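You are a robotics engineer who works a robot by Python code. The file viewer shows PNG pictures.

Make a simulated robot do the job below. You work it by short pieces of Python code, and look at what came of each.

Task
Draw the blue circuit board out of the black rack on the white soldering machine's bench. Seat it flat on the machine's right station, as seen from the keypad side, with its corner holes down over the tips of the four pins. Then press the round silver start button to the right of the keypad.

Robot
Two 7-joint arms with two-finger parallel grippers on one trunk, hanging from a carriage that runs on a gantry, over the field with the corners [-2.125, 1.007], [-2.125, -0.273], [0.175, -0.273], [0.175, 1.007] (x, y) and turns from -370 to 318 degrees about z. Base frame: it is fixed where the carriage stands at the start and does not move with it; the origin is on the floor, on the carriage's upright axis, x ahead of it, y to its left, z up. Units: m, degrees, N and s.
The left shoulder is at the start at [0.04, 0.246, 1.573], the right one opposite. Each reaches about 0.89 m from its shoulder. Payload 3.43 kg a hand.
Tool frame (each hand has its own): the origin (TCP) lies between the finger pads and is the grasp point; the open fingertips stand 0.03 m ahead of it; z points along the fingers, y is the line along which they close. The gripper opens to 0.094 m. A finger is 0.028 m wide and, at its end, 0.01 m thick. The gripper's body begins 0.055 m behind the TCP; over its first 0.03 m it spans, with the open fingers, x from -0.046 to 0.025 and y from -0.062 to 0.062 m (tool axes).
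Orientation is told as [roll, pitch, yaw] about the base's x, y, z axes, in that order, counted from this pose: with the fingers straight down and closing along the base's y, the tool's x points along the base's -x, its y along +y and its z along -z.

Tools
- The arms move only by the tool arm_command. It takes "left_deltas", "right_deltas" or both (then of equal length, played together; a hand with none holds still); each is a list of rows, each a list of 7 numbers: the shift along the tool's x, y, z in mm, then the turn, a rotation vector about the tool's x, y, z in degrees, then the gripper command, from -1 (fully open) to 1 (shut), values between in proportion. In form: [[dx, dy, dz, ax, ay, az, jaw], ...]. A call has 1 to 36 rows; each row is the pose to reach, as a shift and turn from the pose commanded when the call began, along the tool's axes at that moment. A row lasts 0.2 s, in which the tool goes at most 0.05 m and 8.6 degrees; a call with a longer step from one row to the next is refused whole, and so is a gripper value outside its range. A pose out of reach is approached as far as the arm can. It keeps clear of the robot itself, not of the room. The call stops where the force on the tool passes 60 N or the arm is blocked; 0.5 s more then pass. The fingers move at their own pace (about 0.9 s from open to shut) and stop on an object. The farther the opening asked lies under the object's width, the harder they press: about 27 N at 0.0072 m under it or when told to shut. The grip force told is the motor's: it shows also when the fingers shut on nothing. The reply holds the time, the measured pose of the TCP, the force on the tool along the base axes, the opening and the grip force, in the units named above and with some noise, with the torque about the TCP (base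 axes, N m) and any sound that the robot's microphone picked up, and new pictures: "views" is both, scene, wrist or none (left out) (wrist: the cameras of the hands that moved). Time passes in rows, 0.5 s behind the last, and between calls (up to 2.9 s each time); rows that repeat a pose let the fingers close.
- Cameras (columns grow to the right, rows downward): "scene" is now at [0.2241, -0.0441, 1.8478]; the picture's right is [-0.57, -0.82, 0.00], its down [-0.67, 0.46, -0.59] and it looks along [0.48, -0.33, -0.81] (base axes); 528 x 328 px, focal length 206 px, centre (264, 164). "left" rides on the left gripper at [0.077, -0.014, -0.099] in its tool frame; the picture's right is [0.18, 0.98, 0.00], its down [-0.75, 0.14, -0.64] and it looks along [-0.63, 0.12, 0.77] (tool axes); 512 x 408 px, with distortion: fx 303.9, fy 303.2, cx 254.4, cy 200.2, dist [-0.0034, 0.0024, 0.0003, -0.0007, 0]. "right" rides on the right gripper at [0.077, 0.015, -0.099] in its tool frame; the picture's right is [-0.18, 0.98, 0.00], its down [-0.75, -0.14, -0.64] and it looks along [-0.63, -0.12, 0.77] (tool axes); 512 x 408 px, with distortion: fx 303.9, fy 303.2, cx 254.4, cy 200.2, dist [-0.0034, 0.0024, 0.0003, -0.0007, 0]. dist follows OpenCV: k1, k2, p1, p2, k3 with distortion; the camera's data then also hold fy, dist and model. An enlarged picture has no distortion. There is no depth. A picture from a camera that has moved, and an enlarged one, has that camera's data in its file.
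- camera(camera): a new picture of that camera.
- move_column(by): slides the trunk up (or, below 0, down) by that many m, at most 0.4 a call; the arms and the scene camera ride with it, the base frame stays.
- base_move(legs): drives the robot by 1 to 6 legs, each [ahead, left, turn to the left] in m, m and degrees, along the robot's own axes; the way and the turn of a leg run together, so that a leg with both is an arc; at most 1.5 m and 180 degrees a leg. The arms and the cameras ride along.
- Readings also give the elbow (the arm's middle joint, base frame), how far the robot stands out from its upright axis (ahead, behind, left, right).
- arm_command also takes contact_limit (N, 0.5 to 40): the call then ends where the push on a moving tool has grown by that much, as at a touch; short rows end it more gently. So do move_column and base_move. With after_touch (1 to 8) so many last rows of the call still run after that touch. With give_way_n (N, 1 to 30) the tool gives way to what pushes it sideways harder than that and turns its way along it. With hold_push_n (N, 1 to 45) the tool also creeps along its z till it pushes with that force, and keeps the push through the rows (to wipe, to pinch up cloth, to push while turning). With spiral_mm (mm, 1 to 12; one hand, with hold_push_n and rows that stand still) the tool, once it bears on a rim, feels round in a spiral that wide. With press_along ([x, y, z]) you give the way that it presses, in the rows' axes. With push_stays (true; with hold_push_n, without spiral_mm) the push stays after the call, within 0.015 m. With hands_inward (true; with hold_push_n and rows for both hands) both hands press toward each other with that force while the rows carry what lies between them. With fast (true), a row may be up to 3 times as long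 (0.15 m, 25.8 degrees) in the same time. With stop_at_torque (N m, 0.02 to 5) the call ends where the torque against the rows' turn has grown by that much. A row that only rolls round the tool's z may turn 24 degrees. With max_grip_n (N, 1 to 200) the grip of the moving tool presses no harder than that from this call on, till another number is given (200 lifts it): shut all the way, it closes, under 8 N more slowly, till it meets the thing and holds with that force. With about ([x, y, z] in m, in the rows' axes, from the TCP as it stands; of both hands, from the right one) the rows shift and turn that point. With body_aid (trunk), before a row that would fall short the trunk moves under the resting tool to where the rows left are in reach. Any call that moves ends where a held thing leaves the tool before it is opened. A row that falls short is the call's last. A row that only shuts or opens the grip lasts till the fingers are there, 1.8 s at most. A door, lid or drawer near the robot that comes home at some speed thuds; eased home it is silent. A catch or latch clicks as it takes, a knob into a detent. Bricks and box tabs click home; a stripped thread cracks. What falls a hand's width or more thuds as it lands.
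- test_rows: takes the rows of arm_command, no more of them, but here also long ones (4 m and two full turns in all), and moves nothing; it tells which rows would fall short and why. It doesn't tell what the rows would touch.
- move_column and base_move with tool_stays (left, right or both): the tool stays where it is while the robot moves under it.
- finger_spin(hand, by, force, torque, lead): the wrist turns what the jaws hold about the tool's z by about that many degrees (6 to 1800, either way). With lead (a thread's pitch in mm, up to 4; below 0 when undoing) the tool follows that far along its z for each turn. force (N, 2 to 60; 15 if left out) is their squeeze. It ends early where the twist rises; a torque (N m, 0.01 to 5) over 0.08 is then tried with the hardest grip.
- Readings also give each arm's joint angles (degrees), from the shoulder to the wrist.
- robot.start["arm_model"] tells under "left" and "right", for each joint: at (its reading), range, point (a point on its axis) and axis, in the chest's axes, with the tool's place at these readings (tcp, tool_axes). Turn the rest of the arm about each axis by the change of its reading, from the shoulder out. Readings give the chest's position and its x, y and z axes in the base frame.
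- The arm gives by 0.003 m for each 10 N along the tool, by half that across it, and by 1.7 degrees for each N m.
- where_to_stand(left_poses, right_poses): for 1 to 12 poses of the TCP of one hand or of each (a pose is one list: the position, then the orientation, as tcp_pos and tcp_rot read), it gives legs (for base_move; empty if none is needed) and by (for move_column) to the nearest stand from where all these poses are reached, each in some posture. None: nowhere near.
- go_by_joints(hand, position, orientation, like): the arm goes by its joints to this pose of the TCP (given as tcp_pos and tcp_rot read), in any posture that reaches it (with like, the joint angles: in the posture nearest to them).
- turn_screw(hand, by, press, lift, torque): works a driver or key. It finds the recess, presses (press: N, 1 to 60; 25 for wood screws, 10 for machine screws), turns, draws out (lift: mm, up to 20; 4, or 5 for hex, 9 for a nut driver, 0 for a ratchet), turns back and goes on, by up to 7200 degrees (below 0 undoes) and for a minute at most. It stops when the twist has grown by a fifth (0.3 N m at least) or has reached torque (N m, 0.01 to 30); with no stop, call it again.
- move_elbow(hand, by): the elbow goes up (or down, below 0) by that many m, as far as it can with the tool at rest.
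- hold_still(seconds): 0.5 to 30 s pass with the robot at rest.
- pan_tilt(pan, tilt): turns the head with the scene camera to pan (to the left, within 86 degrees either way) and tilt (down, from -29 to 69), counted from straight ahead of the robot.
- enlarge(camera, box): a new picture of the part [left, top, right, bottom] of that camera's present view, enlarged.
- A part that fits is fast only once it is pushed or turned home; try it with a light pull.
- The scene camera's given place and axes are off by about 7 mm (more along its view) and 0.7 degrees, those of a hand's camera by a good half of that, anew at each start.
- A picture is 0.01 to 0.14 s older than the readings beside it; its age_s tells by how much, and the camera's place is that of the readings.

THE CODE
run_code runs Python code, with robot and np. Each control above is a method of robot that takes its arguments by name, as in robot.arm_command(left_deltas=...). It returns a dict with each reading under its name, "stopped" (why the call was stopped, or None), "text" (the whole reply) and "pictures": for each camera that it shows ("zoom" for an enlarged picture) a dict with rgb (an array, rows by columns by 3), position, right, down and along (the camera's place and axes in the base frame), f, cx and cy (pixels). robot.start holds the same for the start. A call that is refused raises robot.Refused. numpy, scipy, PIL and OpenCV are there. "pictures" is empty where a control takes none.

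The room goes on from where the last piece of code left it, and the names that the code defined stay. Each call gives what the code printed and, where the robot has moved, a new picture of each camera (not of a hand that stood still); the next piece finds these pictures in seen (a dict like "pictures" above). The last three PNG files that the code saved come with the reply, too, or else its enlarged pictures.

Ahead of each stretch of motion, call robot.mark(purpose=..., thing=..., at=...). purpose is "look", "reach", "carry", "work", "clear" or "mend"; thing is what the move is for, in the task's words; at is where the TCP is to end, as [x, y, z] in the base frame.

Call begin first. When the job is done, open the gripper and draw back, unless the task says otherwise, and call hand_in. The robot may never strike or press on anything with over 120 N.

Request:
begin()

```text
The code runs in /workdir/runs/start0.
time_s: 0.0
left_tcp_pos: [0.5296, -0.0788, 1.2608]
left_tcp_rot: [0.0, 0.1, 0.0]
left_force: [0.4, 0.2, 0.7]
left_torque: [0.01, 0.0, -0.01]
left_finger_gap: 0.0937
left_grip_force: 0.0
left_joint angles: [38.1, -18.2, -35.7, 71.9, 22.9, -114.3, 17.5]
left_elbow: [0.256, 0.122, 1.3406]
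right_tcp_pos: [0.3186, -0.4394, 1.262]
right_tcp_rot: [0.0, 0.0, 0.0]
right_force: [-0.9, 0.2, 0.7]
right_torque: [0.01, 0.0, 0.0]
right_finger_gap: 0.094
right_grip_force: 0.0
right_joint angles: [-19.2, 96.5, 5.9, 125.2, -75.5, -2.6, 126.4]
right_elbow: [0.0806, -0.58, 1.6036]
trunk travel left (down, up): [-0.726, 0.055]
robot x, y, heading: [-0.0012, -0.0018, 0.1]
stands out: [0.578, 0.094, 0.319, 0.657]
chest position: [-0.0003, 0.0009, 1.5731]
chest axes: [[1.0, 0.0, 0.0], [0.0, 1.0, 0.0], [0.0, 0.0, 1.0]]
head pan, tilt: [-34.5, 54.1]
at 0 s; pictures: scene, right, left
```

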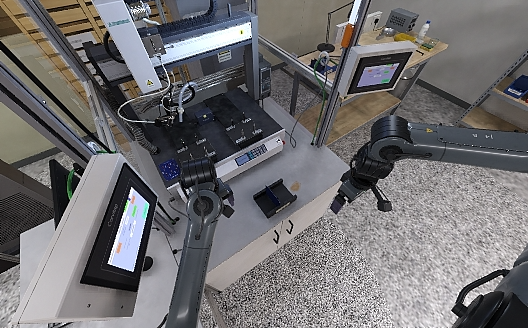

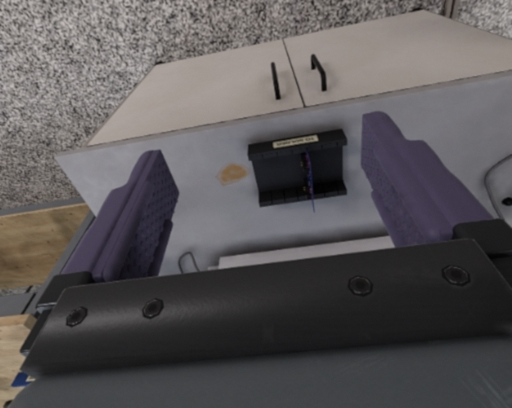

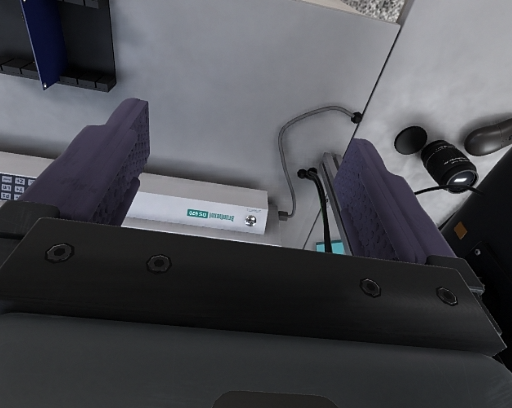

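```python
import numpy as np, cv2
from PIL import Image
print(robot.start.keys())
for k,p in robot.start['pictures'].items():
    print(k,{a:b for a,b in p.items() if a!='rgb'})
print(robot.start['arm_model'])
def save(p,name): Image.fromarray(p['rgb']).save(name)
z1=robot.enlarge(camera='scene',box=[150,80,310,200])['pictures']['zoom']
z2=robot.enlarge(camera='scene',box=[235,165,315,225])['pictures']['zoom']
z3=robot.enlarge(camera='right',box=[230,110,370,225])['pictures']['zoom']
for z in (z1,z2,z3): print(z['rgb'].shape,{a:b for a,b in z.items() if a!='rgb'})
```

```text
dict_keys(['stopped', 'text', 'time_s', 'left_tcp_pos', 'left_tcp_rot', 'left_force', 'left_torque', 'left_finger_gap', 'left_grip_force', 'left_joint angles', 'left_elbow', 'right_tcp_pos', 'right_tcp_rot', 'right_force', 'right_torque', 'right_finger_gap', 'right_grip_force', 'right_joint angles', 'right_elbow', 'trunk travel left (down, up)', 'robot x, y, heading', 'stands out', 'chest position', 'chest axes', 'head pan, tilt', 'pictures', 'arm_model'])
scene {'position': array([ 0.2241, -0.0441,  1.8478]), 'right': array([-0.5668, -0.8239,  0.    ]), 'down': array([-0.6673,  0.4591, -0.5864]), 'along': array([ 0.4831, -0.3324, -0.81  ]), 'f': 206.0, 'cx': 264.0, 'cy': 164.0, 'age_s': 0.126}
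right {'position': array([ 0.2404, -0.4254,  1.3607]), 'right': array([1.849e-01, 9.827e-01, 8.000e-04]), 'down': array([ 0.7545, -0.1425,  0.6406]), 'along': array([ 0.6297, -0.1179, -0.7679]), 'f': 303.9, 'cx': 254.4, 'cy': 200.2, 'fy': 303.2, 'dist': array([-0.0034,  0.0024,  0.0003, -0.0007,  0.    ]), 'model': 'radial', 'age_s': 0.116}
left {'position': array([ 0.4501, -0.0926,  1.3604]), 'right': array([-0.1858,  0.9826,  0.0013]), 'down': array([0.7536, 0.1417, 0.6418]), 'along': array([ 0.6304,  0.1203, -0.7669]), 'f': 303.9, 'cx': 254.4, 'cy': 200.2, 'fy': 303.2, 'dist': array([-0.0034,  0.0024,  0.0003, -0.0007,  0.    ]), 'model': 'radial', 'age_s': 0.122}
{'left': {'at': [38.07, -18.16, -35.66, 71.88, 22.88, -114.29, 17.52], 'range': [[-66.0, 170.0], [-23.0, 147.0], [-147.0, 147.0], [2.0, 144.0], [-84.0, 84.0], [-115.0, 115.0], [-172.0, 172.0]], 'point': [[0.04, 0.1732, 0.0], [0.04, 0.2462, 0.0], [0.0996, 0.2145, -0.076], [0.255, 0.1233, -0.2333], [0.4608, -0.0571, -0.1544], [0.5287, -0.0785, -0.1222], [0.5288, -0.0785, -0.1772]], 'axis': [[0.0, -1.0, 0.0], [0.7872, 0.0, 0.6166], [-0.5859, 0.3117, 0.748], [-0.6151, -0.772, -0.1601], [-0.3927, 0.1239, 0.9113], [-0.3008, -0.9537, 0.0001], [-0.0005, 0.0002, 1.0]], 'slides': [False, False, False, False, False, False, False], 'tcp': [0.5288, -0.0785, -0.3122], 'tool_axes': [[-1.0, -0.0001, -0.0005], [-0.0001, 1.0, -0.0002], [0.0005, -0.0002, -1.0]]}, 'right': {'at': [-19.17, 96.51, 5.88, 125.23, -75.51, -2.61, 126.35], 'range': [[-66.0, 170.0], [-23.0, 147.0], [-147.0, 147.0], [2.0, 144.0], [-84.0, 84.0], [-115.0, 115.0], [-172.0, 172.0]], 'point': [[0.04, -0.1732, 0.0], [0.04, -0.2462, 0.0], [0.0438, -0.3472, 0.0109], [0.083, -0.5824, 0.0291], [0.3204, -0.4427, -0.0431], [0.3183, -0.4398, -0.1212], [0.3183, -0.4398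, -0.1762]], 'axis': [[0.0, -1.0, 0.0], [-0.9445, 0.0, 0.3284], [0.0372, -0.9936, 0.1071], [0.2279, 0.1128, 0.9671], [0.5917, -0.8049, -0.0456], [0.8057, 0.5923, -0.0001], [-0.0001, -0.0001, -1.0]], 'slides': [False, False, False, False, False, False, False], 'tcp': [0.3183, -0.4399, -0.3112], 'tool_axes': [[-1.0, 0.0006, 0.0001], [0.0006, 1.0, -0.0001], [-0.0001, -0.0001, -1.0]]}}
(328, 528, 3) {'position': array([ 0.2241, -0.0441,  1.8478]), 'right': array([-0.5668, -0.8239,  0.    ]), 'down': array([-0.6673,  0.4591, -0.5864]), 'along': array([ 0.4831, -0.3324, -0.81  ]), 'f': 563.1, 'cx': 356.9, 'cy': 229.6, 'age_s': 0.126}
(328, 528, 3) {'position': array([ 0.2241, -0.0441,  1.8478]), 'right': array([-0.5668, -0.8239,  0.    ]), 'down': array([-0.6673,  0.4591, -0.5864]), 'along': array([ 0.4831, -0.3324, -0.81  ]), 'f': 1126.2, 'cx': 203.9, 'cy': -5.5, 'age_s': 0.126}
(410, 512, 3) {'position': array([ 0.2404, -0.4254,  1.3607]), 'right': array([1.849e-01, 9.827e-01, 8.000e-04]), 'down': array([ 0.7545, -0.1425,  0.6406]), 'along': array([ 0.6297, -0.1179, -0.7679]), 'f': 1078.5, 'cx': 93.6, 'cy': 321.3, 'age_s': 0.116}
at 0 s; pictures: 002_zoom.png, 003_zoom.png, 004_zoom.png
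```

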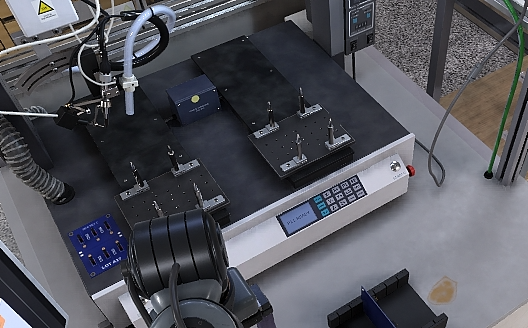

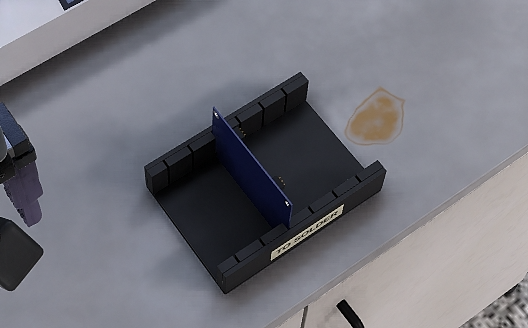

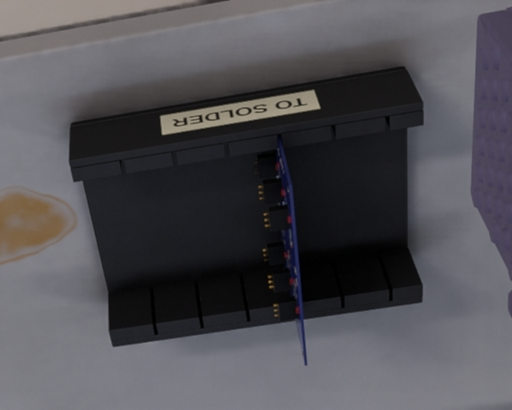

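```python
zs=robot.enlarge(camera='scene',box=[215,105,275,150])['pictures']['zoom']
zk=robot.enlarge(camera='scene',box=[235,130,295,170])['pictures']['zoom']
zl=robot.enlarge(camera='left',box=[0,0,130,105])['pictures']['zoom']
def up(p,name,s=2):
    Image.fromarray(cv2.resize(p['rgb'],None,fx=s,fy=s,interpolation=cv2.INTER_CUBIC)).save(name)
up(zs,'a.png');up(zk,'b.png');up(zl,'c.png')
for z in (zs,zk,zl): print(z['rgb'].shape,{a:b for a,b in z.items() if a!='rgb'})
```

```text
(328, 528, 3) {'position': array([ 0.2241, -0.0441,  1.8478]), 'right': array([-0.5668, -0.8239,  0.    ]), 'down': array([-0.6673,  0.4591, -0.5864]), 'along': array([ 0.4831, -0.3324, -0.81  ]), 'f': 1501.5, 'cx': 402.5, 'cy': 430.0, 'age_s': 0.126}
(328, 528, 3) {'position': array([ 0.2241, -0.0441,  1.8478]), 'right': array([-0.5668, -0.8239,  0.    ]), 'down': array([-0.6673,  0.4591, -0.5864]), 'along': array([ 0.4831, -0.3324, -0.81  ]), 'f': 1689.2, 'cx': 255.8, 'cy': 278.8, 'age_s': 0.126}
(410, 512, 3) {'position': array([ 0.4501, -0.0926,  1.3604]), 'right': array([-0.1858,  0.9826,  0.0013]), 'down': array([0.7536, 0.1417, 0.6418]), 'along': array([ 0.6304,  0.1203, -0.7669]), 'f': 1180.5, 'cx': 991.4, 'cy': 780.4, 'age_s': 0.122}
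at 0 s; pictures: a.png, b.png, c.png
```

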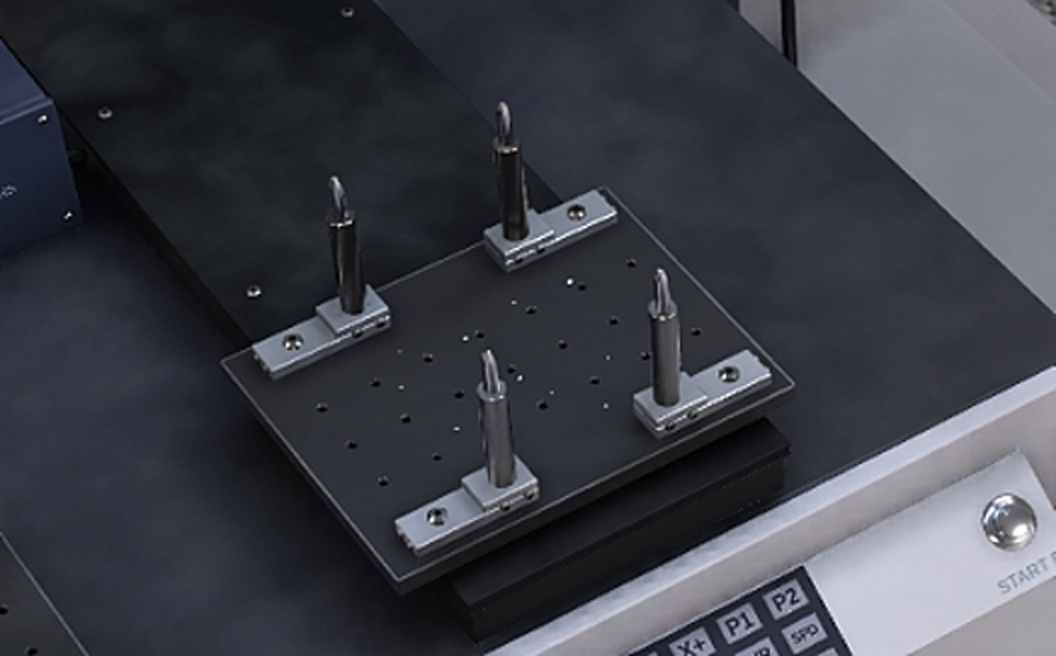

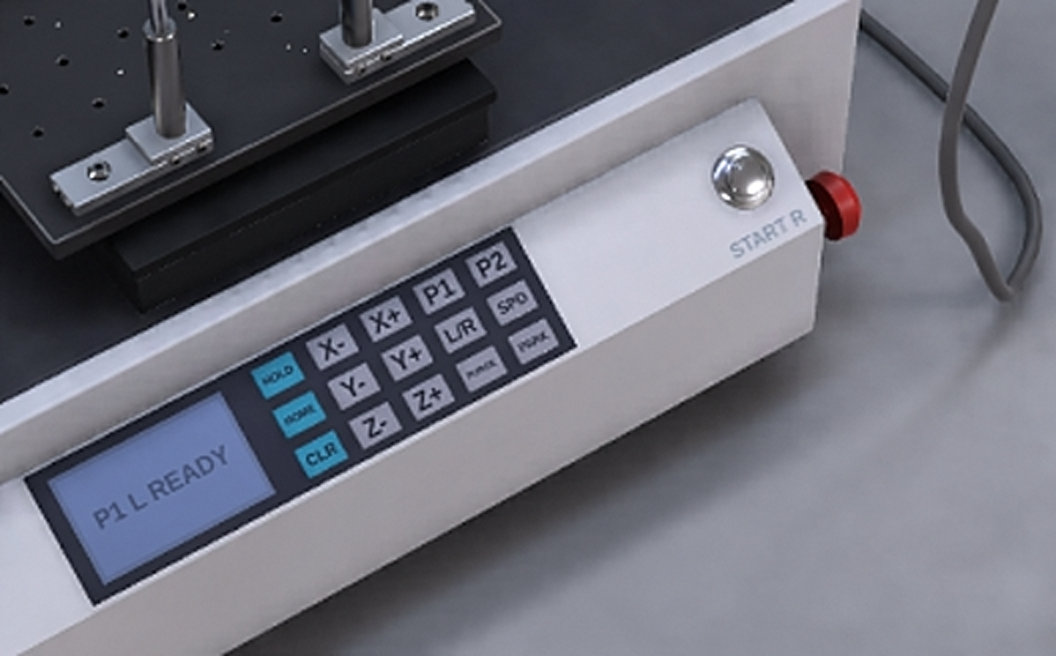

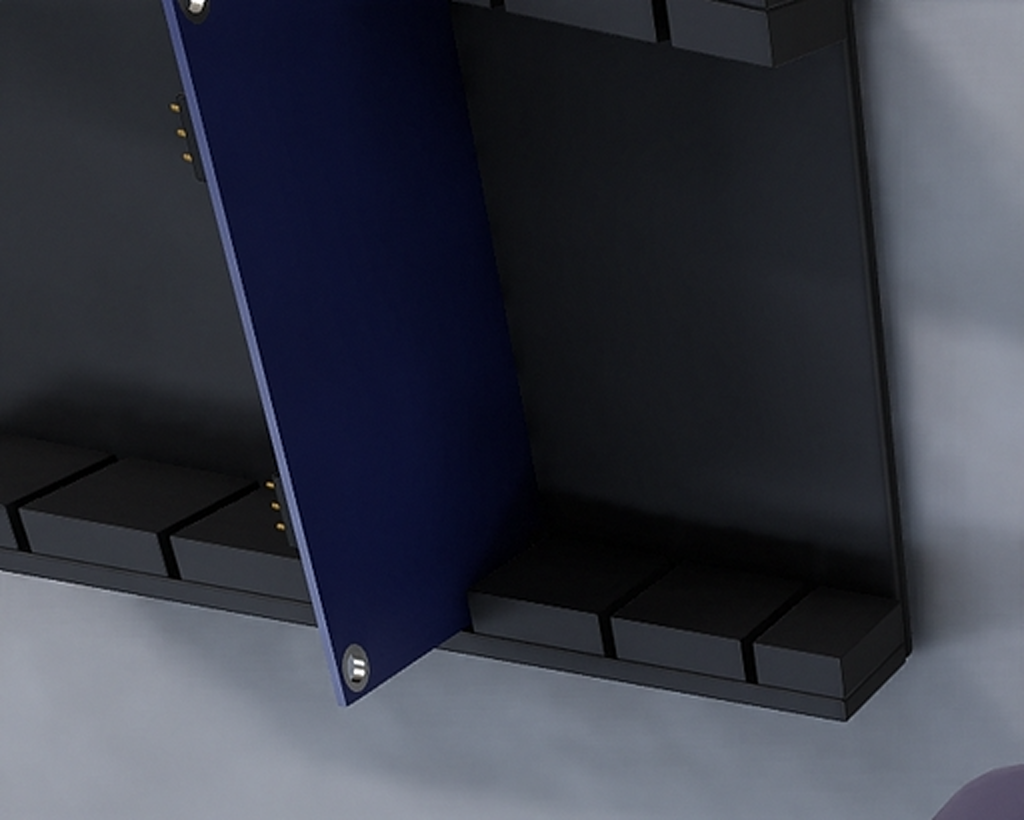

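```python
def ray(p,u,v):
    x=(u-p['cx'])/p['f']; y=(v-p['cy'])/p.get('fy',p['f'])
    if 'dist' in p:
        K=np.array([[p['f'],0,p['cx']],[0,p['fy'],p['cy']],[0,0,1]])
        x,y=cv2.undistortPoints(np.array([[[u,v]]],float),K,np.array(p['dist']))[0,0]
    d=p['along']+x*p['right']+y*p['down']
    return np.array(p['position']),d/np.linalg.norm(d)
def tri(rays):
    A=np.zeros((3,3));b=np.zeros(3)
    for o,d in rays:
        M=np.eye(3)-np.outer(d,d);A+=M;b+=M@o
    X=np.linalg.solve(A,b)
    return X,[round(float(np.linalg.norm(np.cross(X-o,d)))*1000,1) for o,d in rays]
def proj(p,X):
    d=np.array(X)-p['position']; z=d@p['along']
    return np.array([p['cx']+p['f']*(d@p['right'])/z,p['cy']+p.get('fy',p['f'])*(d@p['down'])/z])
def onz(r,z):
    o,d=r; return o+d*(z-o[2])/d[2]
zb_s=robot.enlarge(camera='scene',box=[252,178,300,220])['pictures']['zoom']
zb_r=robot.enlarge(camera='right',box=[270,140,355,218])['pictures']['zoom']
zl2=robot.enlarge(camera='scene',box=[152,150,192,186])['pictures']['zoom']
up(zb_s,'a.png');up(zb_r,'b.png');up(zl2,'c.png')
```

```text
at 0 s; pictures: a.png, b.png, c.png
```

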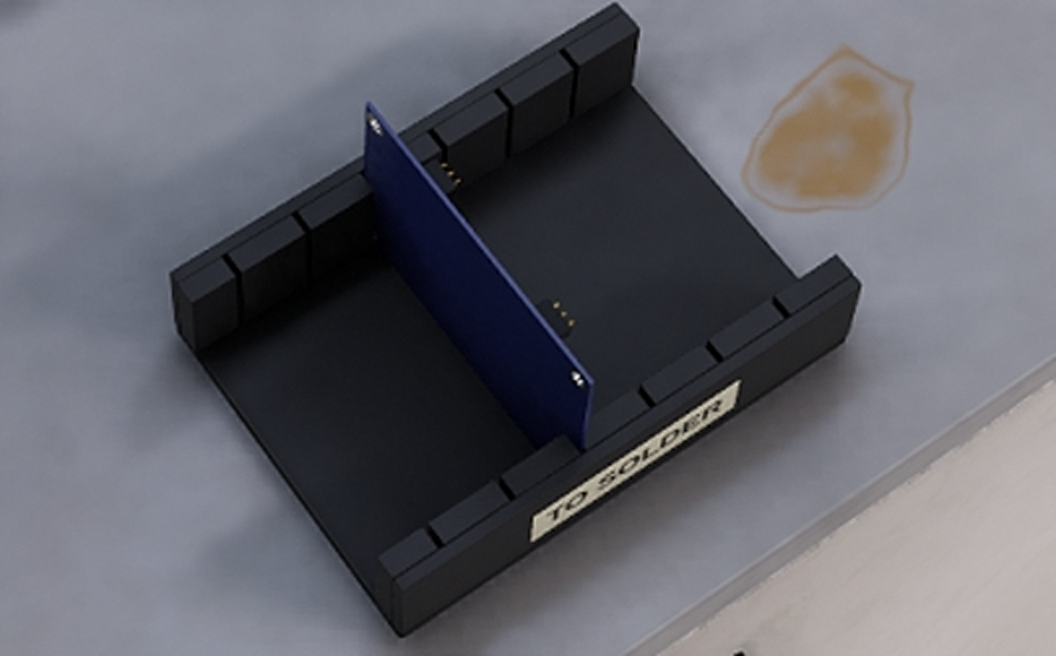

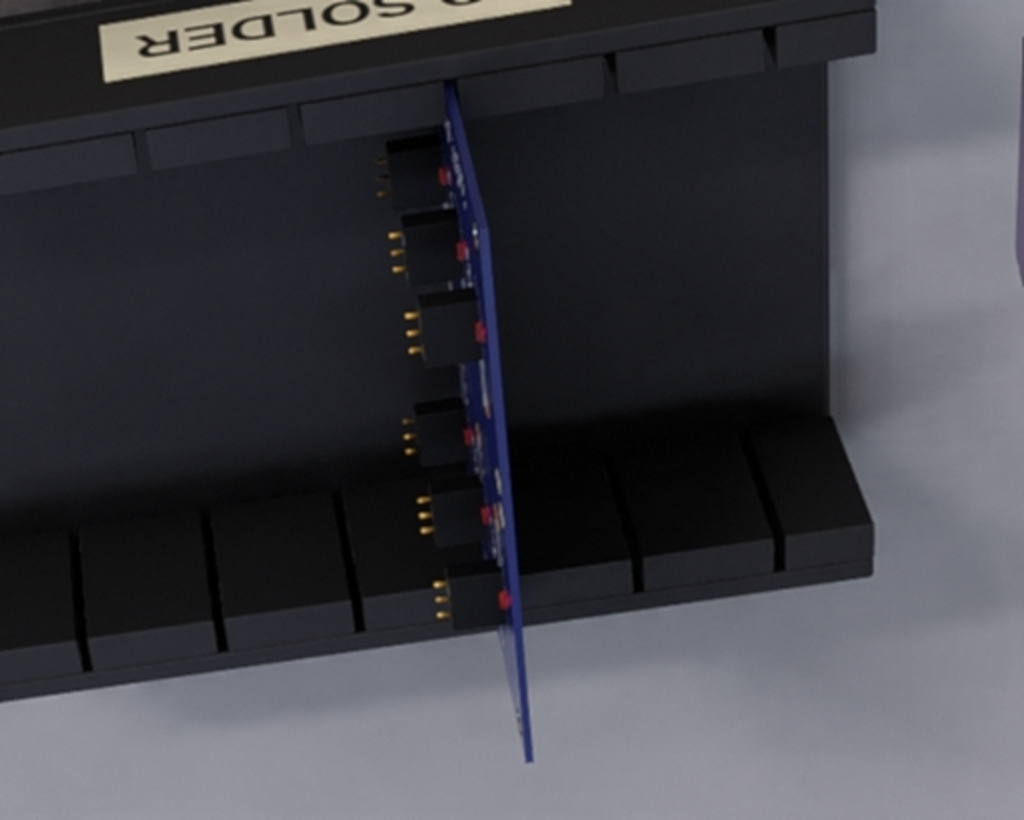

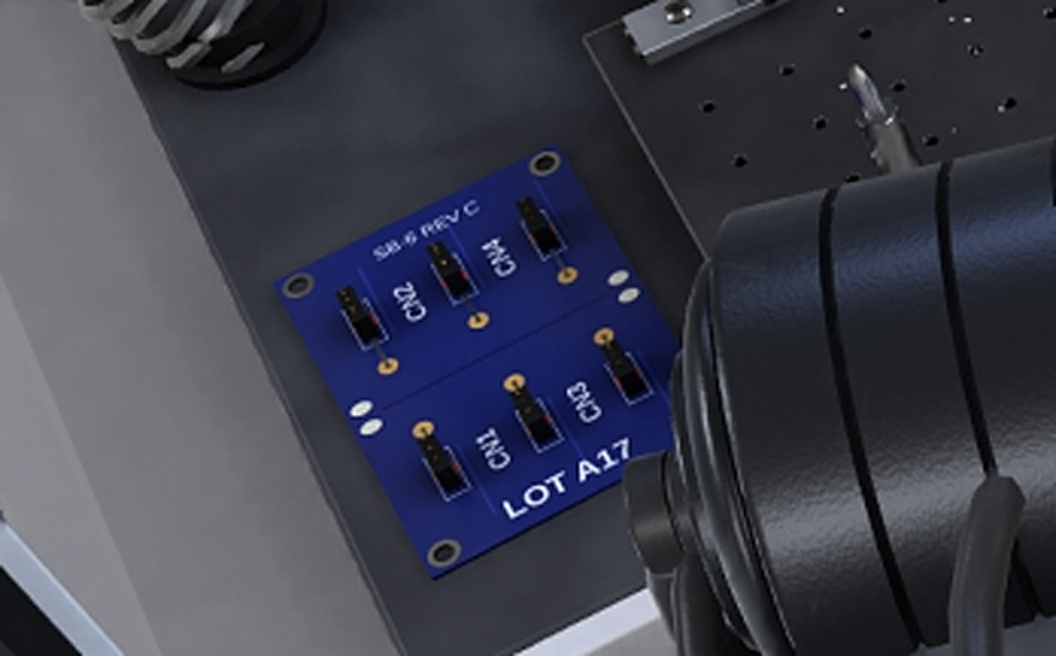

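```python
def r2(p,u,v,s=2): return ray(p,(u+0.5)/s-0.5,(v+0.5)/s-0.5)
far=tri([r2(zb_s,369,102),r2(zb_r,529,761),r2(zl,343,706)]);print('far top',far)
print(tri([r2(zb_r,529,761),r2(zl,343,706)]),tri([r2(zb_s,369,102),r2(zl,343,706)]),tri([r2(zb_s,369,102),r2(zb_r,529,761)]))
near=tri([r2(zb_s,592,381),r2(zb_r,484,228)]);print('near top',near)
print('far hole',tri([r2(zb_s,375,125),r2(zl,356,667)]))
print('near hole',tri([r2(zb_s,578,379),r2(zl,197,0)]))
# rack corner: far, +y, top outer
print('rack far-left top',tri([r2(zb_s,170,274),r2(zb_r,872,574),r2(zl,846,720)]), tri([r2(zb_r,872,574),r2(zl,846,720)]))
print('rack far-right top',tri([r2(zb_s,617,2),ray(z3,112,346)]))
print('rack near-right top',tri([r2(zb_s,860,284),ray(z3,70,163)]))
print('rack near-left top',tri([r2(zb_s,398,581),ray(z3,422,101)]))
print('rack near-left bot',tri([r2(zb_s,402,637),ray(z3,405,67)]))
print('rack near-right bot',tri([r2(zb_s,847,338),ray(z3,72,123)]))
```

```text
far top (array([ 0.68012571, -0.37716449,  0.88918652]), [8.2, 4.6, 4.2])
(array([ 0.67907844, -0.38097248,  0.89184329]), [1.1, 1.1]) (array([ 0.65599053, -0.35231554,  0.93707365]), [0.0, 0.0]) (array([ 0.68886866, -0.37689754,  0.87697093]), [5.3, 5.3])
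near top (array([ 0.56188042, -0.37735742,  0.87266752]), [4.6, 4.6])
far hole (array([ 0.64934083, -0.34998765,  0.93422683]), [0.2, 0.2])
near hole (array([ 0.54883305, -0.35762836,  0.91654567]), [3.0, 3.0])
rack far-left top (array([ 0.6876779 , -0.29861074,  0.83795702]), [9.2, 4.6, 5.4]) (array([ 0.6855484 , -0.30289253,  0.84294169]), [1.0, 1.0])
rack far-right top (array([ 0.69465532, -0.49496627,  0.8281918 ]), [5.6, 5.6])
rack near-right top (array([ 0.55479317, -0.49513439,  0.82546974]), [5.8, 5.8])
rack near-left top (array([ 0.55845471, -0.29700657,  0.81769607]), [3.3, 3.3])
rack near-left bot (array([ 0.55557461, -0.29706289,  0.77813225]), [5.1, 5.1])
rack near-right bot (array([ 0.55384313, -0.49501252,  0.78261211]), [4.9, 4.9])
at 0 s; pictures: none, as the robot has not moved
```

```python
np.set_printoptions(precision=4,suppress=True)
print('right cam top edge',onz(r2(zb_r,484,228),0.892),onz(r2(zb_r,529,761),0.892))
print('scene top edge',onz(r2(zb_s,592,381),0.892),onz(r2(zb_s,369,102),0.892))
print('left holes',onz(r2(zl,356,667),0.887),onz(r2(zl,197,0),0.887))
pins_px={'FL':(488,349),'FR':(661,268),'BR':(503,101),'BL':(335,176)}
for z in (0.95,0.98,1.0,1.02):
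    P={k:onz(r2(zs,*v),z) for k,v in pins_px.items()}
    print(z,P,np.linalg.norm(P['FL']-P['FR']),np.linalg.norm(P['BL']-P['BR']),np.linalg.norm(P['FL']-P['BL']),np.linalg.norm(P['FR']-P['BR']))
for z in (0.88,0.9,0.92):
    H=[onz(r2(zl2,*v),z) for v in [(297,286),(544,163),(443,553)]]
    print(z,H,np.linalg.norm(H[0]-H[1]),np.linalg.norm(H[0]-H[2]))
zw=robot.enlarge(camera='scene',box=[210,40,400,220])['pictures']['zoom']
zg=robot.enlarge(camera='scene',box=[315,130,415,225])['pictures']['zoom']
zw2=robot.enlarge(camera='scene',box=[90,0,300,140])['pictures']['zoom']
up(zw,'a.png');up(zg,'b.png');up(zw2,'c.png')
```

```text
right cam top edge [ 0.5536 -0.3815  0.892 ] [ 0.6803 -0.3814  0.892 ]
scene top edge [ 0.5513 -0.3677  0.892 ] [ 0.6774 -0.3676  0.892 ]
left holes [ 0.6716 -0.3786  0.887 ] [ 0.5583 -0.3772  0.887 ]
0.95 {'FL': array([ 1.0543, -0.4531,  0.95  ]), 'FR': array([ 1.0543, -0.5398,  0.95  ]), 'BR': array([ 1.186, -0.54 ,  0.95 ]), 'BL': array([ 1.1852, -0.4529,  0.95  ])} 0.08670574512367207 0.08714897995731409 0.13083386864684074 0.13172941645575426
0.98 {'FL': array([ 1.0266, -0.4394,  0.98  ]), 'FR': array([ 1.0266, -0.5232,  0.98  ]), 'BR': array([ 1.1539, -0.5235,  0.98  ]), 'BL': array([ 1.1531, -0.4392,  0.98  ])} 0.08380847139487935 0.08423689553013725 0.1264620530315531 0.12732767609746418
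1.0 {'FL': array([ 1.0081, -0.4303,  1.    ]), 'FR': array([ 1.0081, -0.5122,  1.    ]), 'BR': array([ 1.1325, -0.5124,  1.    ]), 'BL': array([ 1.1317, -0.4301,  1.    ])} 0.08187695557568402 0.08229550591201938 0.1235475092880282 0.12439318252527101
1.02 {'FL': array([ 0.9896, -0.4212,  1.02  ]), 'FR': array([ 0.9896, -0.5011,  1.02  ]), 'BR': array([ 1.111 , -0.5014,  1.02  ]), 'BL': array([ 1.1102, -0.421 ,  1.02  ])} 0.0799454397564889 0.08035411629390131 0.12063296554450294 0.12145868895307796
0.88 [array([1.1338, 0.0629, 0.88  ]), array([ 1.137 , -0.0188,  0.88  ]), array([1.0109, 0.0584, 0.88  ])] 0.08173294426531552 0.12293108847694179
0.9 [array([1.115 , 0.0607, 0.9   ]), array([ 1.1181, -0.0193,  0.9   ]), array([0.9947, 0.0562, 0.9   ])] 0.08004389809326933 0.12039066507382258
0.92 [array([1.0962, 0.0585, 0.92  ]), array([ 1.0992, -0.0198,  0.92  ]), array([0.9784, 0.0541, 0.92  ])] 0.07835485192122314 0.11785024167070315
at 0 s; pictures: a.png, b.png, c.png
```

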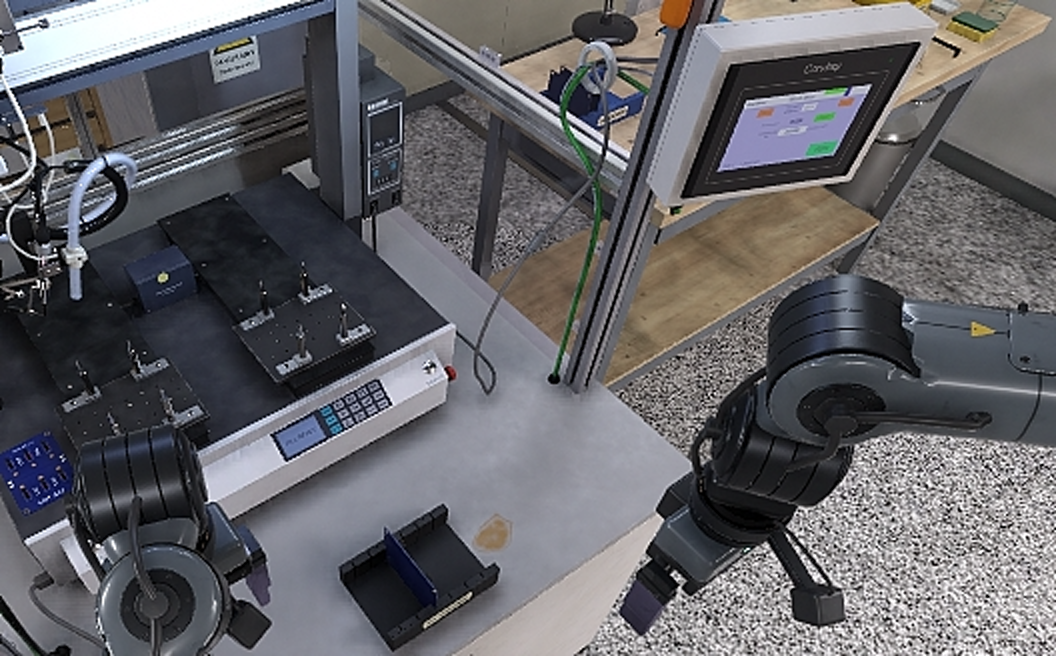

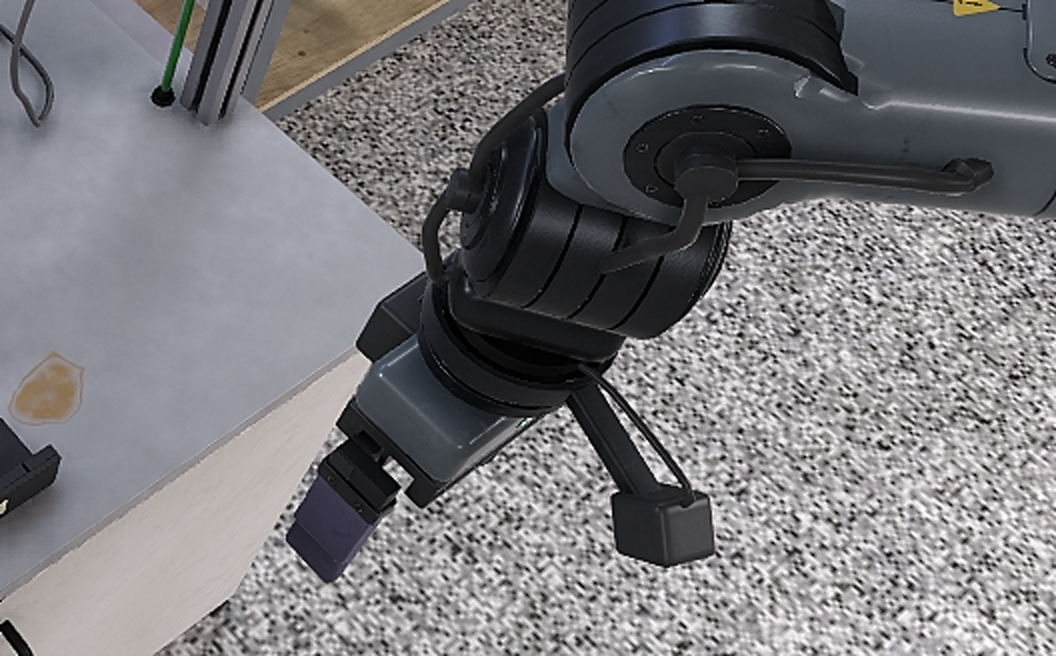

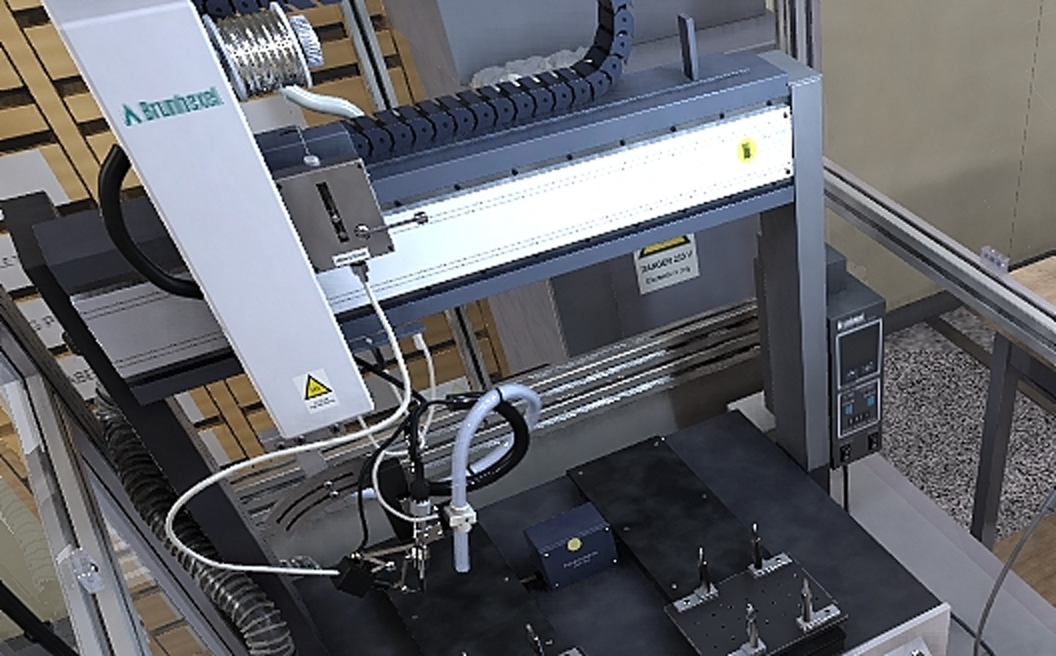

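```python
from scipy.spatial.transform import Rotation as Rot, Slerp
from scipy.optimize import least_squares
AM=robot.start['arm_model']
def fk(q,hand='right',chest=np.array([0,0,1.573])):
    m=AM[hand];R=np.eye(3);t=np.zeros(3);pts=[]
    for i in range(7):
        a=np.array(m['axis'][i]);a=a/np.linalg.norm(a);p=np.array(m['point'][i])
        pts.append(R@p+t+chest)
        Ri=Rot.from_rotvec(a*np.radians(q[i]-m['at'][i])).as_matrix()
        t=R@(p-Ri@p)+t;R=R@Ri
    T=np.array(m['tool_axes']).T
    return R@np.array(m['tcp'])+t+chest,R@T,np.array(pts)
def ik(P,R,q0,hand='right',chest=np.array([0,0,1.573]),w=1e-4):
    rg=np.array(AM[hand]['range'])
    def f(q):
        p,r,_=fk(q,hand,chest)
        return np.r_[(p-P)*10,Rot.from_matrix(r@R.T).as_rotvec(),w*(q-q0)]
    s=least_squares(f,np.clip(q0,rg[:,0]+1,rg[:,1]-1),bounds=(rg[:,0],rg[:,1]))
    return s.x,np.linalg.norm(s.fun[:6])
R0=np.diag([-1.,1,-1])
def R_of(rpy): return Rot.from_euler('xyz',rpy,degrees=True).as_matrix()@R0
def rpy_of(R): return Rot.from_matrix(R@R0.T).as_euler('xyz',degrees=True)
def Ryz(y,z):
    y=np.array(y,float);z=np.array(z,float);z/=np.linalg.norm(z);y-=z*(y@z);y/=np.linalg.norm(y)
    return np.c_[np.cross(y,z),y,z]
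print('post foot',onz(r2(zw,578,390),0.80),'green',onz(r2(zw,554,379),0.80),'grey loop',onz(r2(zw,490,390),0.80))
print('bench corner',onz(r2(zw,690,468),0.80),'bench front',onz(r2(zw,440,655),0.80))
print('deck FR',onz(r2(zw,455,324),0.945),'column foot',onz(r2(zw,345,222),0.945))
print('button',[onz(r2(zk,743,177),z) for z in (0.88,0.9,0.92)])
print('plate',[onz(r2(zs,*v),1.0) for v in [(221,360),(399,581),(796,384),(603,186)]])
print('pin base',[onz(r2(zs,*v),1.01) for v in [(500,478),(667,398),(515,232),(352,306)]])
print('pin tip',[onz(r2(zs,*v),1.06) for v in pins_px.values()])
H=[onz(r2(zl2,*v),0.945) for v in [(297,286),(544,163),(443,553),(274,282),(433,577),(557,145)]]
print(H)
print('conn base',[onz(r2(zl2,*v),0.945) for v in [(367,349),(386,339),(450,500),(468,490),(422,457),(388,366),(422,430)]])
for X in (0.6,0.65,0.7):
    o,d=r2(zw,665,205);print('hmi bl',o+d*(X-o[0])/d[0])
```

```text
post foot [ 0.7589 -0.8547  0.8   ] green [ 0.8038 -0.8367  0.8   ] grey loop [ 0.8503 -0.7218  0.8   ]
bench corner [ 0.5231 -0.8905  0.8   ] bench front [ 0.5024 -0.3422  0.8   ]
deck FR [ 0.9111 -0.6729  0.945 ] column foot [ 1.2469 -0.6688  0.945 ]
button [array([ 0.9002, -0.6172,  0.88  ]), array([ 0.8862, -0.6054,  0.9   ]), array([ 0.8722, -0.5935,  0.92  ])]
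plate [array([ 1.0628, -0.3399,  1.    ]), array([ 0.9221, -0.3399,  1.    ]), array([ 0.9227, -0.5202,  1.    ]), array([ 1.063, -0.519,  1.   ])]
pin base [array([ 0.9371, -0.394 ,  1.01  ]), array([ 0.9366, -0.4691,  1.01  ]), array([ 1.0501, -0.4693,  1.01  ]), array([ 1.0502, -0.3936,  1.01  ])]
pin tip [array([ 0.9526, -0.403 ,  1.06  ]), array([ 0.9526, -0.4791,  1.06  ]), array([ 1.0682, -0.4793,  1.06  ]), array([ 1.0674, -0.4028,  1.06  ])]
[array([1.0727, 0.0557, 0.945 ]), array([ 1.0757, -0.0205,  0.945 ]), array([0.9581, 0.0515, 0.945 ]), array([1.078 , 0.0608, 0.945 ]), array([0.952 , 0.0564, 0.945 ]), array([ 1.0801, -0.0262,  0.945 ])]
conn base [array([1.0387, 0.0461, 0.945 ]), array([1.0391, 0.0404, 0.945 ]), array([0.9741, 0.0439, 0.945 ]), array([0.9745, 0.0385, 0.945 ]), array([0.9929, 0.0455, 0.945 ]), array([1.0293, 0.0431, 0.945 ]), array([1.0019, 0.0424, 0.945 ])]
hmi bl [ 0.6    -0.6593  1.372 ]
hmi bl [ 0.65   -0.7412  1.3087]
hmi bl [ 0.7    -0.823   1.2455]
at 0 s; pictures: none, as the robot has not moved
```

```python
q0=np.array(AM['right']['at'])
def path_ik(poses,q,chest,n=10):
    out=[]
    p,r,_=fk(q,'right',chest)
    for P,R in poses:
        sl=Slerp([0,1],Rot.from_matrix([r,R]));em=0
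        for t in np.linspace(0,1,n+1)[1:]:
            q,e=ik(p+(np.array(P)-p)*t,sl(t).as_matrix(),q,'right',chest);em=max(em,e)
        p,r=np.array(P),R
        pts=fk(q,'right',chest)[2]
        out.append((q.round(0),round(em,3),pts[3].round(2),pts[4].round(2)))
    return out
G=np.array([0.617,-0.38,0.897]);PL=np.array([1.01,-0.50,1.045])
for chest in ([0.175,-0.12,1.373],[0.175,-0.2,1.373],[0.175,-0.27,1.373],[0.175,-0.27,1.3]):
    chest=np.array(chest)
    print('chest',chest)
    for name,Rg,Rm,Rp in (('A1',R0,Ryz([0,0.5,-0.86],[0.8,0.3,-0.5]),Ryz([0,0,-1],[0,1,0])),('A2',R_of([0,0,179]),Ryz([0,-1,1],[0,1,-1.01]) if 0 else Ryz([0.7,-0.5,0.5],[0.7,0.3,-0.6]),Ryz([0,0,1],[0,1,0]))):
        print(name)
        for o in path_ik([(G+[0,0,0.08],Rg),(G,Rg),(G+[0,0,0.08],Rg),([0.8,-0.45,1.12],Rm),(PL+[0,0,0.04],Rp),(PL,Rp)],q0,chest): print('   ',*o)
```

```text
chest [ 0.175 -0.12   1.373]
A1
    [-66. 147.  28. 110. -35.   4. 158.] 0.07 [ 0.49 -0.54  1.47] [ 0.6  -0.39  1.25]
    [-66. 147.  12. 112. -10.  -3. 154.] 0.579 [ 0.49 -0.55  1.46] [ 0.57 -0.45  1.2 ]
    [-66. 147.  28. 110. -35.   4. 158.] 0.514 [ 0.49 -0.54  1.47] [ 0.6  -0.39  1.25]
    [-55. 133.  11. 104.  19. -15.  59.] 0.004 [ 0.43 -0.61  1.48] [ 0.6  -0.55  1.26]
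    [-66. 147.  13.  67.  20.  14.  17.] 1.613 [ 0.49 -0.54  1.46] [ 0.72 -0.58  1.3 ]
    [-66. 147.  12.  70.  17.  11.  14.] 1.782 [ 0.49 -0.55  1.46] [ 0.71 -0.57  1.29]
A2
    [-66. 147.  28. 110. -35.   4. -21.] 0.069 [ 0.49 -0.54  1.47] [ 0.6  -0.39  1.25]
    [-66. 147.  12. 112. -10.  -3. -25.] 0.578 [ 0.49 -0.55  1.46] [ 0.57 -0.45  1.2 ]
    [-66. 147.  28. 110. -35.   4. -21.] 0.514 [ 0.49 -0.54  1.47] [ 0.6  -0.39  1.25]
    [ -54.  132.   16.  102.    6.   -7. -107.] 0.0 [ 0.42 -0.61  1.49] [ 0.61 -0.54  1.29]
    [ -66.  147.   13.   67.   20.   14. -163.] 1.613 [ 0.49 -0.54  1.46] [ 0.72 -0.58  1.3 ]
    [ -66.  147.   12.   70.   17.   11. -166.] 1.781 [ 0.49 -0.55  1.46] [ 0.71 -0.57  1.29]
chest [ 0.175 -0.2    1.373]
A1
    [-66. 147.  30. 115. -26.  -1. 162.] 0.33 [ 0.49 -0.62  1.47] [ 0.58 -0.45  1.25]
    [-66. 147.  18. 116. -10.  -4. 157.] 0.861 [ 0.49 -0.62  1.46] [ 0.56 -0.5   1.22]
    [-66. 147.  30. 115. -26.  -1. 162.] 0.799 [ 0.49 -0.62  1.47] [ 0.58 -0.45  1.25]
    [-61. 136.  23. 108.  11. -24.  61.] 0.26 [ 0.45 -0.67  1.47] [ 0.61 -0.55  1.26]
    [-66. 147.  19.  72.  17.  13.  14.] 1.593 [ 0.49 -0.62  1.46] [ 0.72 -0.61  1.3 ]
    [-66. 147.  18.  75.  15.  10.  12.] 1.774 [ 0.49 -0.62  1.46] [ 0.72 -0.61  1.29]
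A2
    [-66. 147.  30. 115. -26.  -1. -17.] 0.33 [ 0.49 -0.62  1.47] [ 0.58 -0.45  1.25]
    [-66. 147.  18. 116. -10.  -4. -22.] 0.861 [ 0.49 -0.62  1.46] [ 0.56 -0.5   1.22]
    [-66. 147.  30. 115. -26.  -1. -17.] 0.798 [ 0.49 -0.62  1.47] [ 0.58 -0.45  1.25]
    [ -60.  135.   28.  106.   -2.  -16. -104.] 0.252 [ 0.45 -0.67  1.48] [ 0.62 -0.55  1.29]
    [ -66.  147.   19.   72.   17.   13. -166.] 1.593 [ 0.49 -0.62  1.46] [ 0.72 -0.61  1.3 ]
    [ -66.  147.   18.   75.   15.   10. -168.] 1.774 [ 0.49 -0.62  1.46] [ 0.72 -0.61  1.29]
chest [ 0.175 -0.27   1.373]
A1
    [-66. 147.  32. 119. -19.  -3. 164.] 0.627 [ 0.49 -0.69  1.47] [ 0.57 -0.51  1.26]
    [-66. 147.  23. 119.  -9.  -5. 159.] 1.171 [ 0.49 -0.69  1.46] [ 0.56 -0.55  1.23]
    [-66. 147.  32. 119. -19.  -3. 164.] 1.11 [ 0.49 -0.69  1.47] [ 0.57 -0.51  1.26]
    [-64. 144.  30. 109.   5. -32.  68.] 0.547 [ 0.48 -0.7   1.47] [ 0.62 -0.56  1.27]
    [-66. 147.  25.  76.  14.  11.  12.] 1.645 [ 0.49 -0.69  1.47] [ 0.72 -0.65  1.3 ]
    [-66. 147.  24.  79.  12.   9.  10.] 1.836 [ 0.49 -0.69  1.47] [ 0.71 -0.64  1.29]
A2
    [-66. 147.  32. 119. -19.  -3. -15.] 0.627 [ 0.49 -0.69  1.47] [ 0.57 -0.51  1.26]
    [-66. 147.  23. 119.  -9.  -5. -20.] 1.171 [ 0.49 -0.69  1.46] [ 0.56 -0.55  1.23]
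    [-66. 147.  32. 119. -19.  -3. -15.] 1.11 [ 0.49 -0.69  1.47] [ 0.57 -0.51  1.26]
    [-63. 142.  35. 107.  -7. -23. -98.] 0.539 [ 0.48 -0.71  1.47] [ 0.63 -0.55  1.3 ]
    [ -66.  147.   25.   76.   14.   11. -168.] 1.645 [ 0.49 -0.69  1.47] [ 0.72 -0.65  1.3 ]
    [ -66.  147.   24.   79.   12.    9. -170.] 1.836 [ 0.49 -0.69  1.47] [ 0.71 -0.64  1.29]
chest [ 0.175 -0.27   1.3  ]
A1
    [-66. 147.  47. 118. -40.   3. 170.] 0.324 [ 0.49 -0.68  1.4 ] [ 0.58 -0.46  1.24]
    [-66. 147.  31. 119. -17.  -3. 163.] 0.667 [ 0.49 -0.69  1.39] [ 0.57 -0.51  1.18]
    [-66. 147.  47. 118. -40.   3. 170.] 0.622 [ 0.49 -0.68  1.4 ] [ 0.58 -0.46  1.24]
    [-63. 133.  46. 113. -13. -29.  66.] 0.28 [ 0.45 -0.75  1.4 ] [ 0.61 -0.56  1.27]
    [-66. 147.  28.  72.  17.  15.  16.] 1.35 [ 0.49 -0.69  1.39] [ 0.74 -0.65  1.25]
    [-66. 147.  26.  74.  15.  13.  14.] 1.503 [ 0.49 -0.69  1.39] [ 0.73 -0.65  1.24]
A2
    [-66. 147.  47. 118. -40.   3.  -9.] 0.324 [ 0.49 -0.68  1.4 ] [ 0.58 -0.46  1.24]
    [-66. 147.  31. 119. -17.  -3. -16.] 0.667 [ 0.49 -0.69  1.39] [ 0.57 -0.51  1.18]
    [-66. 147.  47. 118. -40.   3.  -9.] 0.621 [ 0.49 -0.68  1.4 ] [ 0.58 -0.46  1.24]
    [-62. 134.  50. 110. -24. -19. -99.] 0.271 [ 0.45 -0.74  1.4 ] [ 0.63 -0.55  1.29]
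    [ -66.  147.   28.   72.   17.   15. -164.] 1.349 [ 0.49 -0.69  1.39] [ 0.74 -0.65  1.25]
    [ -66.  147.   26.   74.   15.   13. -166.] 1.502 [ 0.49 -0.69  1.39] [ 0.73 -0.65  1.24]
at 0 s; pictures: none, as the robot has not moved
```

```python
rg=np.array(AM['right']['range'])
qn=np.array([30,40,-20,80,0,0,90.])
for chest in ([0.175,-0.05,1.373],[0.175,-0.15,1.373],[0.175,-0.25,1.373],[0.175,-0.15,1.3],[0.175,-0.25,1.3]):
    chest=np.array(chest)
    print('chest',chest)
    for name,Rg,Rm,Rp,j7 in (('A1',R0,Ryz([0,0.5,-0.86],[0.8,0.3,-0.5]),Ryz([0,0,-1],[0,1,0]),90),('A2',R_of([0,0,179]),Ryz([0.7,-0.5,0.5],[0.7,0.3,-0.6]),Ryz([0,0,1],[0,1,0]),-90)):
        qn[6]=j7
        qa,e=ik(G+[0,0,0.08],Rg,qn,'right',chest)
        print(name)
        for o in path_ik([(G+[0,0,0.08],Rg),(G,Rg),([0.8,-0.45,1.12],Rm),(PL+[0,0,0.04],Rp),(PL,Rp)],qa,chest): print('   ',*o)
```

```text
chest [ 0.175 -0.05   1.373]
A1
    [ 61.  57. -74. 100. -84. -17. 131.] 0.0 [ 0.4  -0.56  1.28] [ 0.63 -0.4   1.24]
    [ 55.  53. -78.  92. -73. -21. 123.] 0.0 [ 0.4  -0.55  1.25] [ 0.63 -0.4   1.16]
    [ 61.  75. -77.  98. -17.  -5.  28.] 0.0 [ 0.32 -0.62  1.32] [ 0.59 -0.54  1.25]
    [ 70.  30. -90.  10.  -0.  55. -20.] 1.105 [ 0.51 -0.44  1.27] [ 0.75 -0.56  1.18]
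    [ 68.  29. -90.  10.  -0.  52. -22.] 1.174 [ 0.5  -0.43  1.25] [ 0.74 -0.55  1.16]
A2
    [ 61.  57. -74. 100. -84. -17. -49.] 0.0 [ 0.4  -0.56  1.28] [ 0.63 -0.4   1.24]
    [ 55.  53. -78.  92. -73. -21. -56.] 0.0 [ 0.4  -0.55  1.25] [ 0.63 -0.4   1.16]
    [  64.   73.  -73.   95.  -31.   -3. -140.] 0.0 [ 0.34 -0.61  1.32] [ 0.61 -0.54  1.29]
    [  70.   30. -104.   10.   19.   52. -172.] 1.132 [ 0.5  -0.44  1.26] [ 0.74 -0.56  1.17]
    [  68.   29. -107.   10.   19.   48. -172.] 1.204 [ 0.5  -0.43  1.25] [ 0.74 -0.56  1.14]
chest [ 0.175 -0.15   1.373]
A1
    [ 68.  45. -84. 102. -84. -17. 146.] 0.0 [ 0.46 -0.61  1.28] [ 0.64 -0.39  1.24]
    [ 62.  42. -88.  93. -74. -22. 138.] 0.0 [ 0.46 -0.6   1.24] [ 0.64 -0.4   1.16]
    [ 74.  68. -92. 106. -14. -18.  34.] 0.0 [ 0.36 -0.7   1.33] [ 0.59 -0.55  1.25]
    [ 70.  24. -90.  10.  -0.  58. -20.] 0.917 [ 0.52 -0.5   1.26] [ 0.77 -0.6   1.17]
    [ 68.  23. -90.  10.  -0.  55. -22.] 0.987 [ 0.51 -0.5   1.25] [ 0.76 -0.59  1.15]
A2
    [ 68.  45. -84. 102. -84. -17. -33.] 0.0 [ 0.46 -0.61  1.28] [ 0.64 -0.39  1.24]
    [ 62.  42. -88.  93. -74. -22. -41.] 0.0 [ 0.46 -0.6   1.24] [ 0.64 -0.4   1.16]
    [  74.   66.  -86.  103.  -29.  -15. -131.] 0.0 [ 0.37 -0.69  1.33] [ 0.62 -0.55  1.28]
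    [  70.   24. -104.   10.   20.   55. -172.] 0.946 [ 0.51 -0.51  1.25] [ 0.76 -0.6   1.16]
    [  68.   23. -107.   10.   21.   51. -172.] 1.02 [ 0.51 -0.5   1.24] [ 0.76 -0.6   1.13]
chest [ 0.175 -0.25   1.373]
A1
    [ 72.  30. -89.  99. -84. -16. 157.] 0.0 [ 0.51 -0.64  1.28] [ 0.64 -0.39  1.24]
    [ 66.  28. -94.  89. -74. -21. 149.] 0.0 [ 0.5  -0.63  1.24] [ 0.64 -0.39  1.16]
    [  87.   56. -108.  109.  -11.  -31.   44.] 0.0 [ 0.43 -0.76  1.35] [ 0.61 -0.56  1.26]
    [ 70.  17. -90.  10.  -0.  58. -20.] 0.784 [ 0.53 -0.57  1.26] [ 0.79 -0.63  1.17]
    [ 68.  16. -90.  10.  -0.  54. -22.] 0.857 [ 0.52 -0.56  1.25] [ 0.78 -0.62  1.14]
A2
    [ 72.  30. -89.  99. -84. -16. -22.] 0.0 [ 0.51 -0.64  1.28] [ 0.64 -0.39  1.24]
    [ 66.  28. -94.  89. -74. -21. -30.] 0.0 [ 0.5  -0.63  1.24] [ 0.64 -0.39  1.16]
    [  84.   55.  -98.  106.  -28.  -25. -120.] 0.0 [ 0.43 -0.76  1.35] [ 0.63 -0.56  1.29]
    [  70.   17. -105.   10.   21.   55. -172.] 0.814 [ 0.52 -0.57  1.25] [ 0.78 -0.63  1.15]
    [  68.   17. -108.   10.   21.   50. -172.] 0.89 [ 0.52 -0.56  1.24] [ 0.77 -0.63  1.13]
chest [ 0.175 -0.15   1.3  ]
A1
    [ 85.  47. -94. 109. -84.  -5. 153.] 0.0 [ 0.47 -0.62  1.28] [ 0.62 -0.38  1.24]
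    [ 78.  45. -98. 103. -75. -12. 148.] 0.0 [ 0.47 -0.61  1.24] [ 0.63 -0.39  1.16]
    [ 90.  70. -98. 109. -23. -17.  43.] 0.0 [ 0.36 -0.7   1.3 ] [ 0.6  -0.55  1.26]
    [ 75.  25. -90.  10.  -0.  64. -15.] 0.813 [ 0.52 -0.51  1.22] [ 0.78 -0.61  1.15]
    [ 72.  24. -90.  10.  -0.  61. -18.] 0.866 [ 0.52 -0.51  1.2 ] [ 0.78 -0.61  1.12]
A2
    [ 85.  47. -94. 109. -84.  -5. -26.] 0.0 [ 0.47 -0.62  1.28] [ 0.62 -0.38  1.24]
    [ 78.  45. -98. 103. -75. -12. -31.] 0.0 [ 0.47 -0.61  1.24] [ 0.63 -0.39  1.16]
    [  91.   67.  -94.  106.  -36.  -12. -123.] 0.0 [ 0.37 -0.7   1.3 ] [ 0.62 -0.55  1.29]
    [  74.   25. -100.   10.   18.   62. -172.] 0.835 [ 0.52 -0.51  1.21] [ 0.78 -0.61  1.13]
    [  72.   24. -102.   10.   19.   58. -172.] 0.892 [ 0.52 -0.51  1.19] [ 0.77 -0.61  1.11]
chest [ 0.175 -0.25   1.3  ]
A1
    [ 86.  31. -95. 106. -84.  -5. 164.] 0.0 [ 0.52 -0.65  1.28] [ 0.62 -0.38  1.24]
    [  79.   30. -100.   99.  -76.  -12.  159.] 0.0 [ 0.52 -0.64  1.24] [ 0.63 -0.39  1.16]
    [  97.   58. -106.  112.  -24.  -29.   53.] 0.0 [ 0.42 -0.77  1.32] [ 0.61 -0.56  1.26]
    [ 75.  18. -90.  10.  -0.  64. -15.] 0.677 [ 0.54 -0.57  1.21] [ 0.8  -0.64  1.14]
    [ 72.  18. -90.  10.  -0.  61. -18.] 0.731 [ 0.53 -0.57  1.2 ] [ 0.8  -0.64  1.11]
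A2
    [ 86.  31. -95. 106. -84.  -5. -15.] 0.0 [ 0.52 -0.65  1.28] [ 0.62 -0.38  1.24]
    [  79.   30. -100.   99.  -76.  -12.  -20.] 0.0 [ 0.52 -0.64  1.24] [ 0.63 -0.39  1.16]
    [  96.   56. -100.  109.  -37.  -22. -112.] 0.0 [ 0.43 -0.76  1.32] [ 0.63 -0.55  1.29]
    [  74.   18. -100.   10.   19.   62. -172.] 0.699 [ 0.53 -0.57  1.2 ] [ 0.8  -0.64  1.13]
    [  72.   18. -102.   10.   20.   58. -172.] 0.758 [ 0.53 -0.57  1.19] [ 0.79 -0.64  1.1 ]
at 0 s; pictures: none, as the robot has not moved
```

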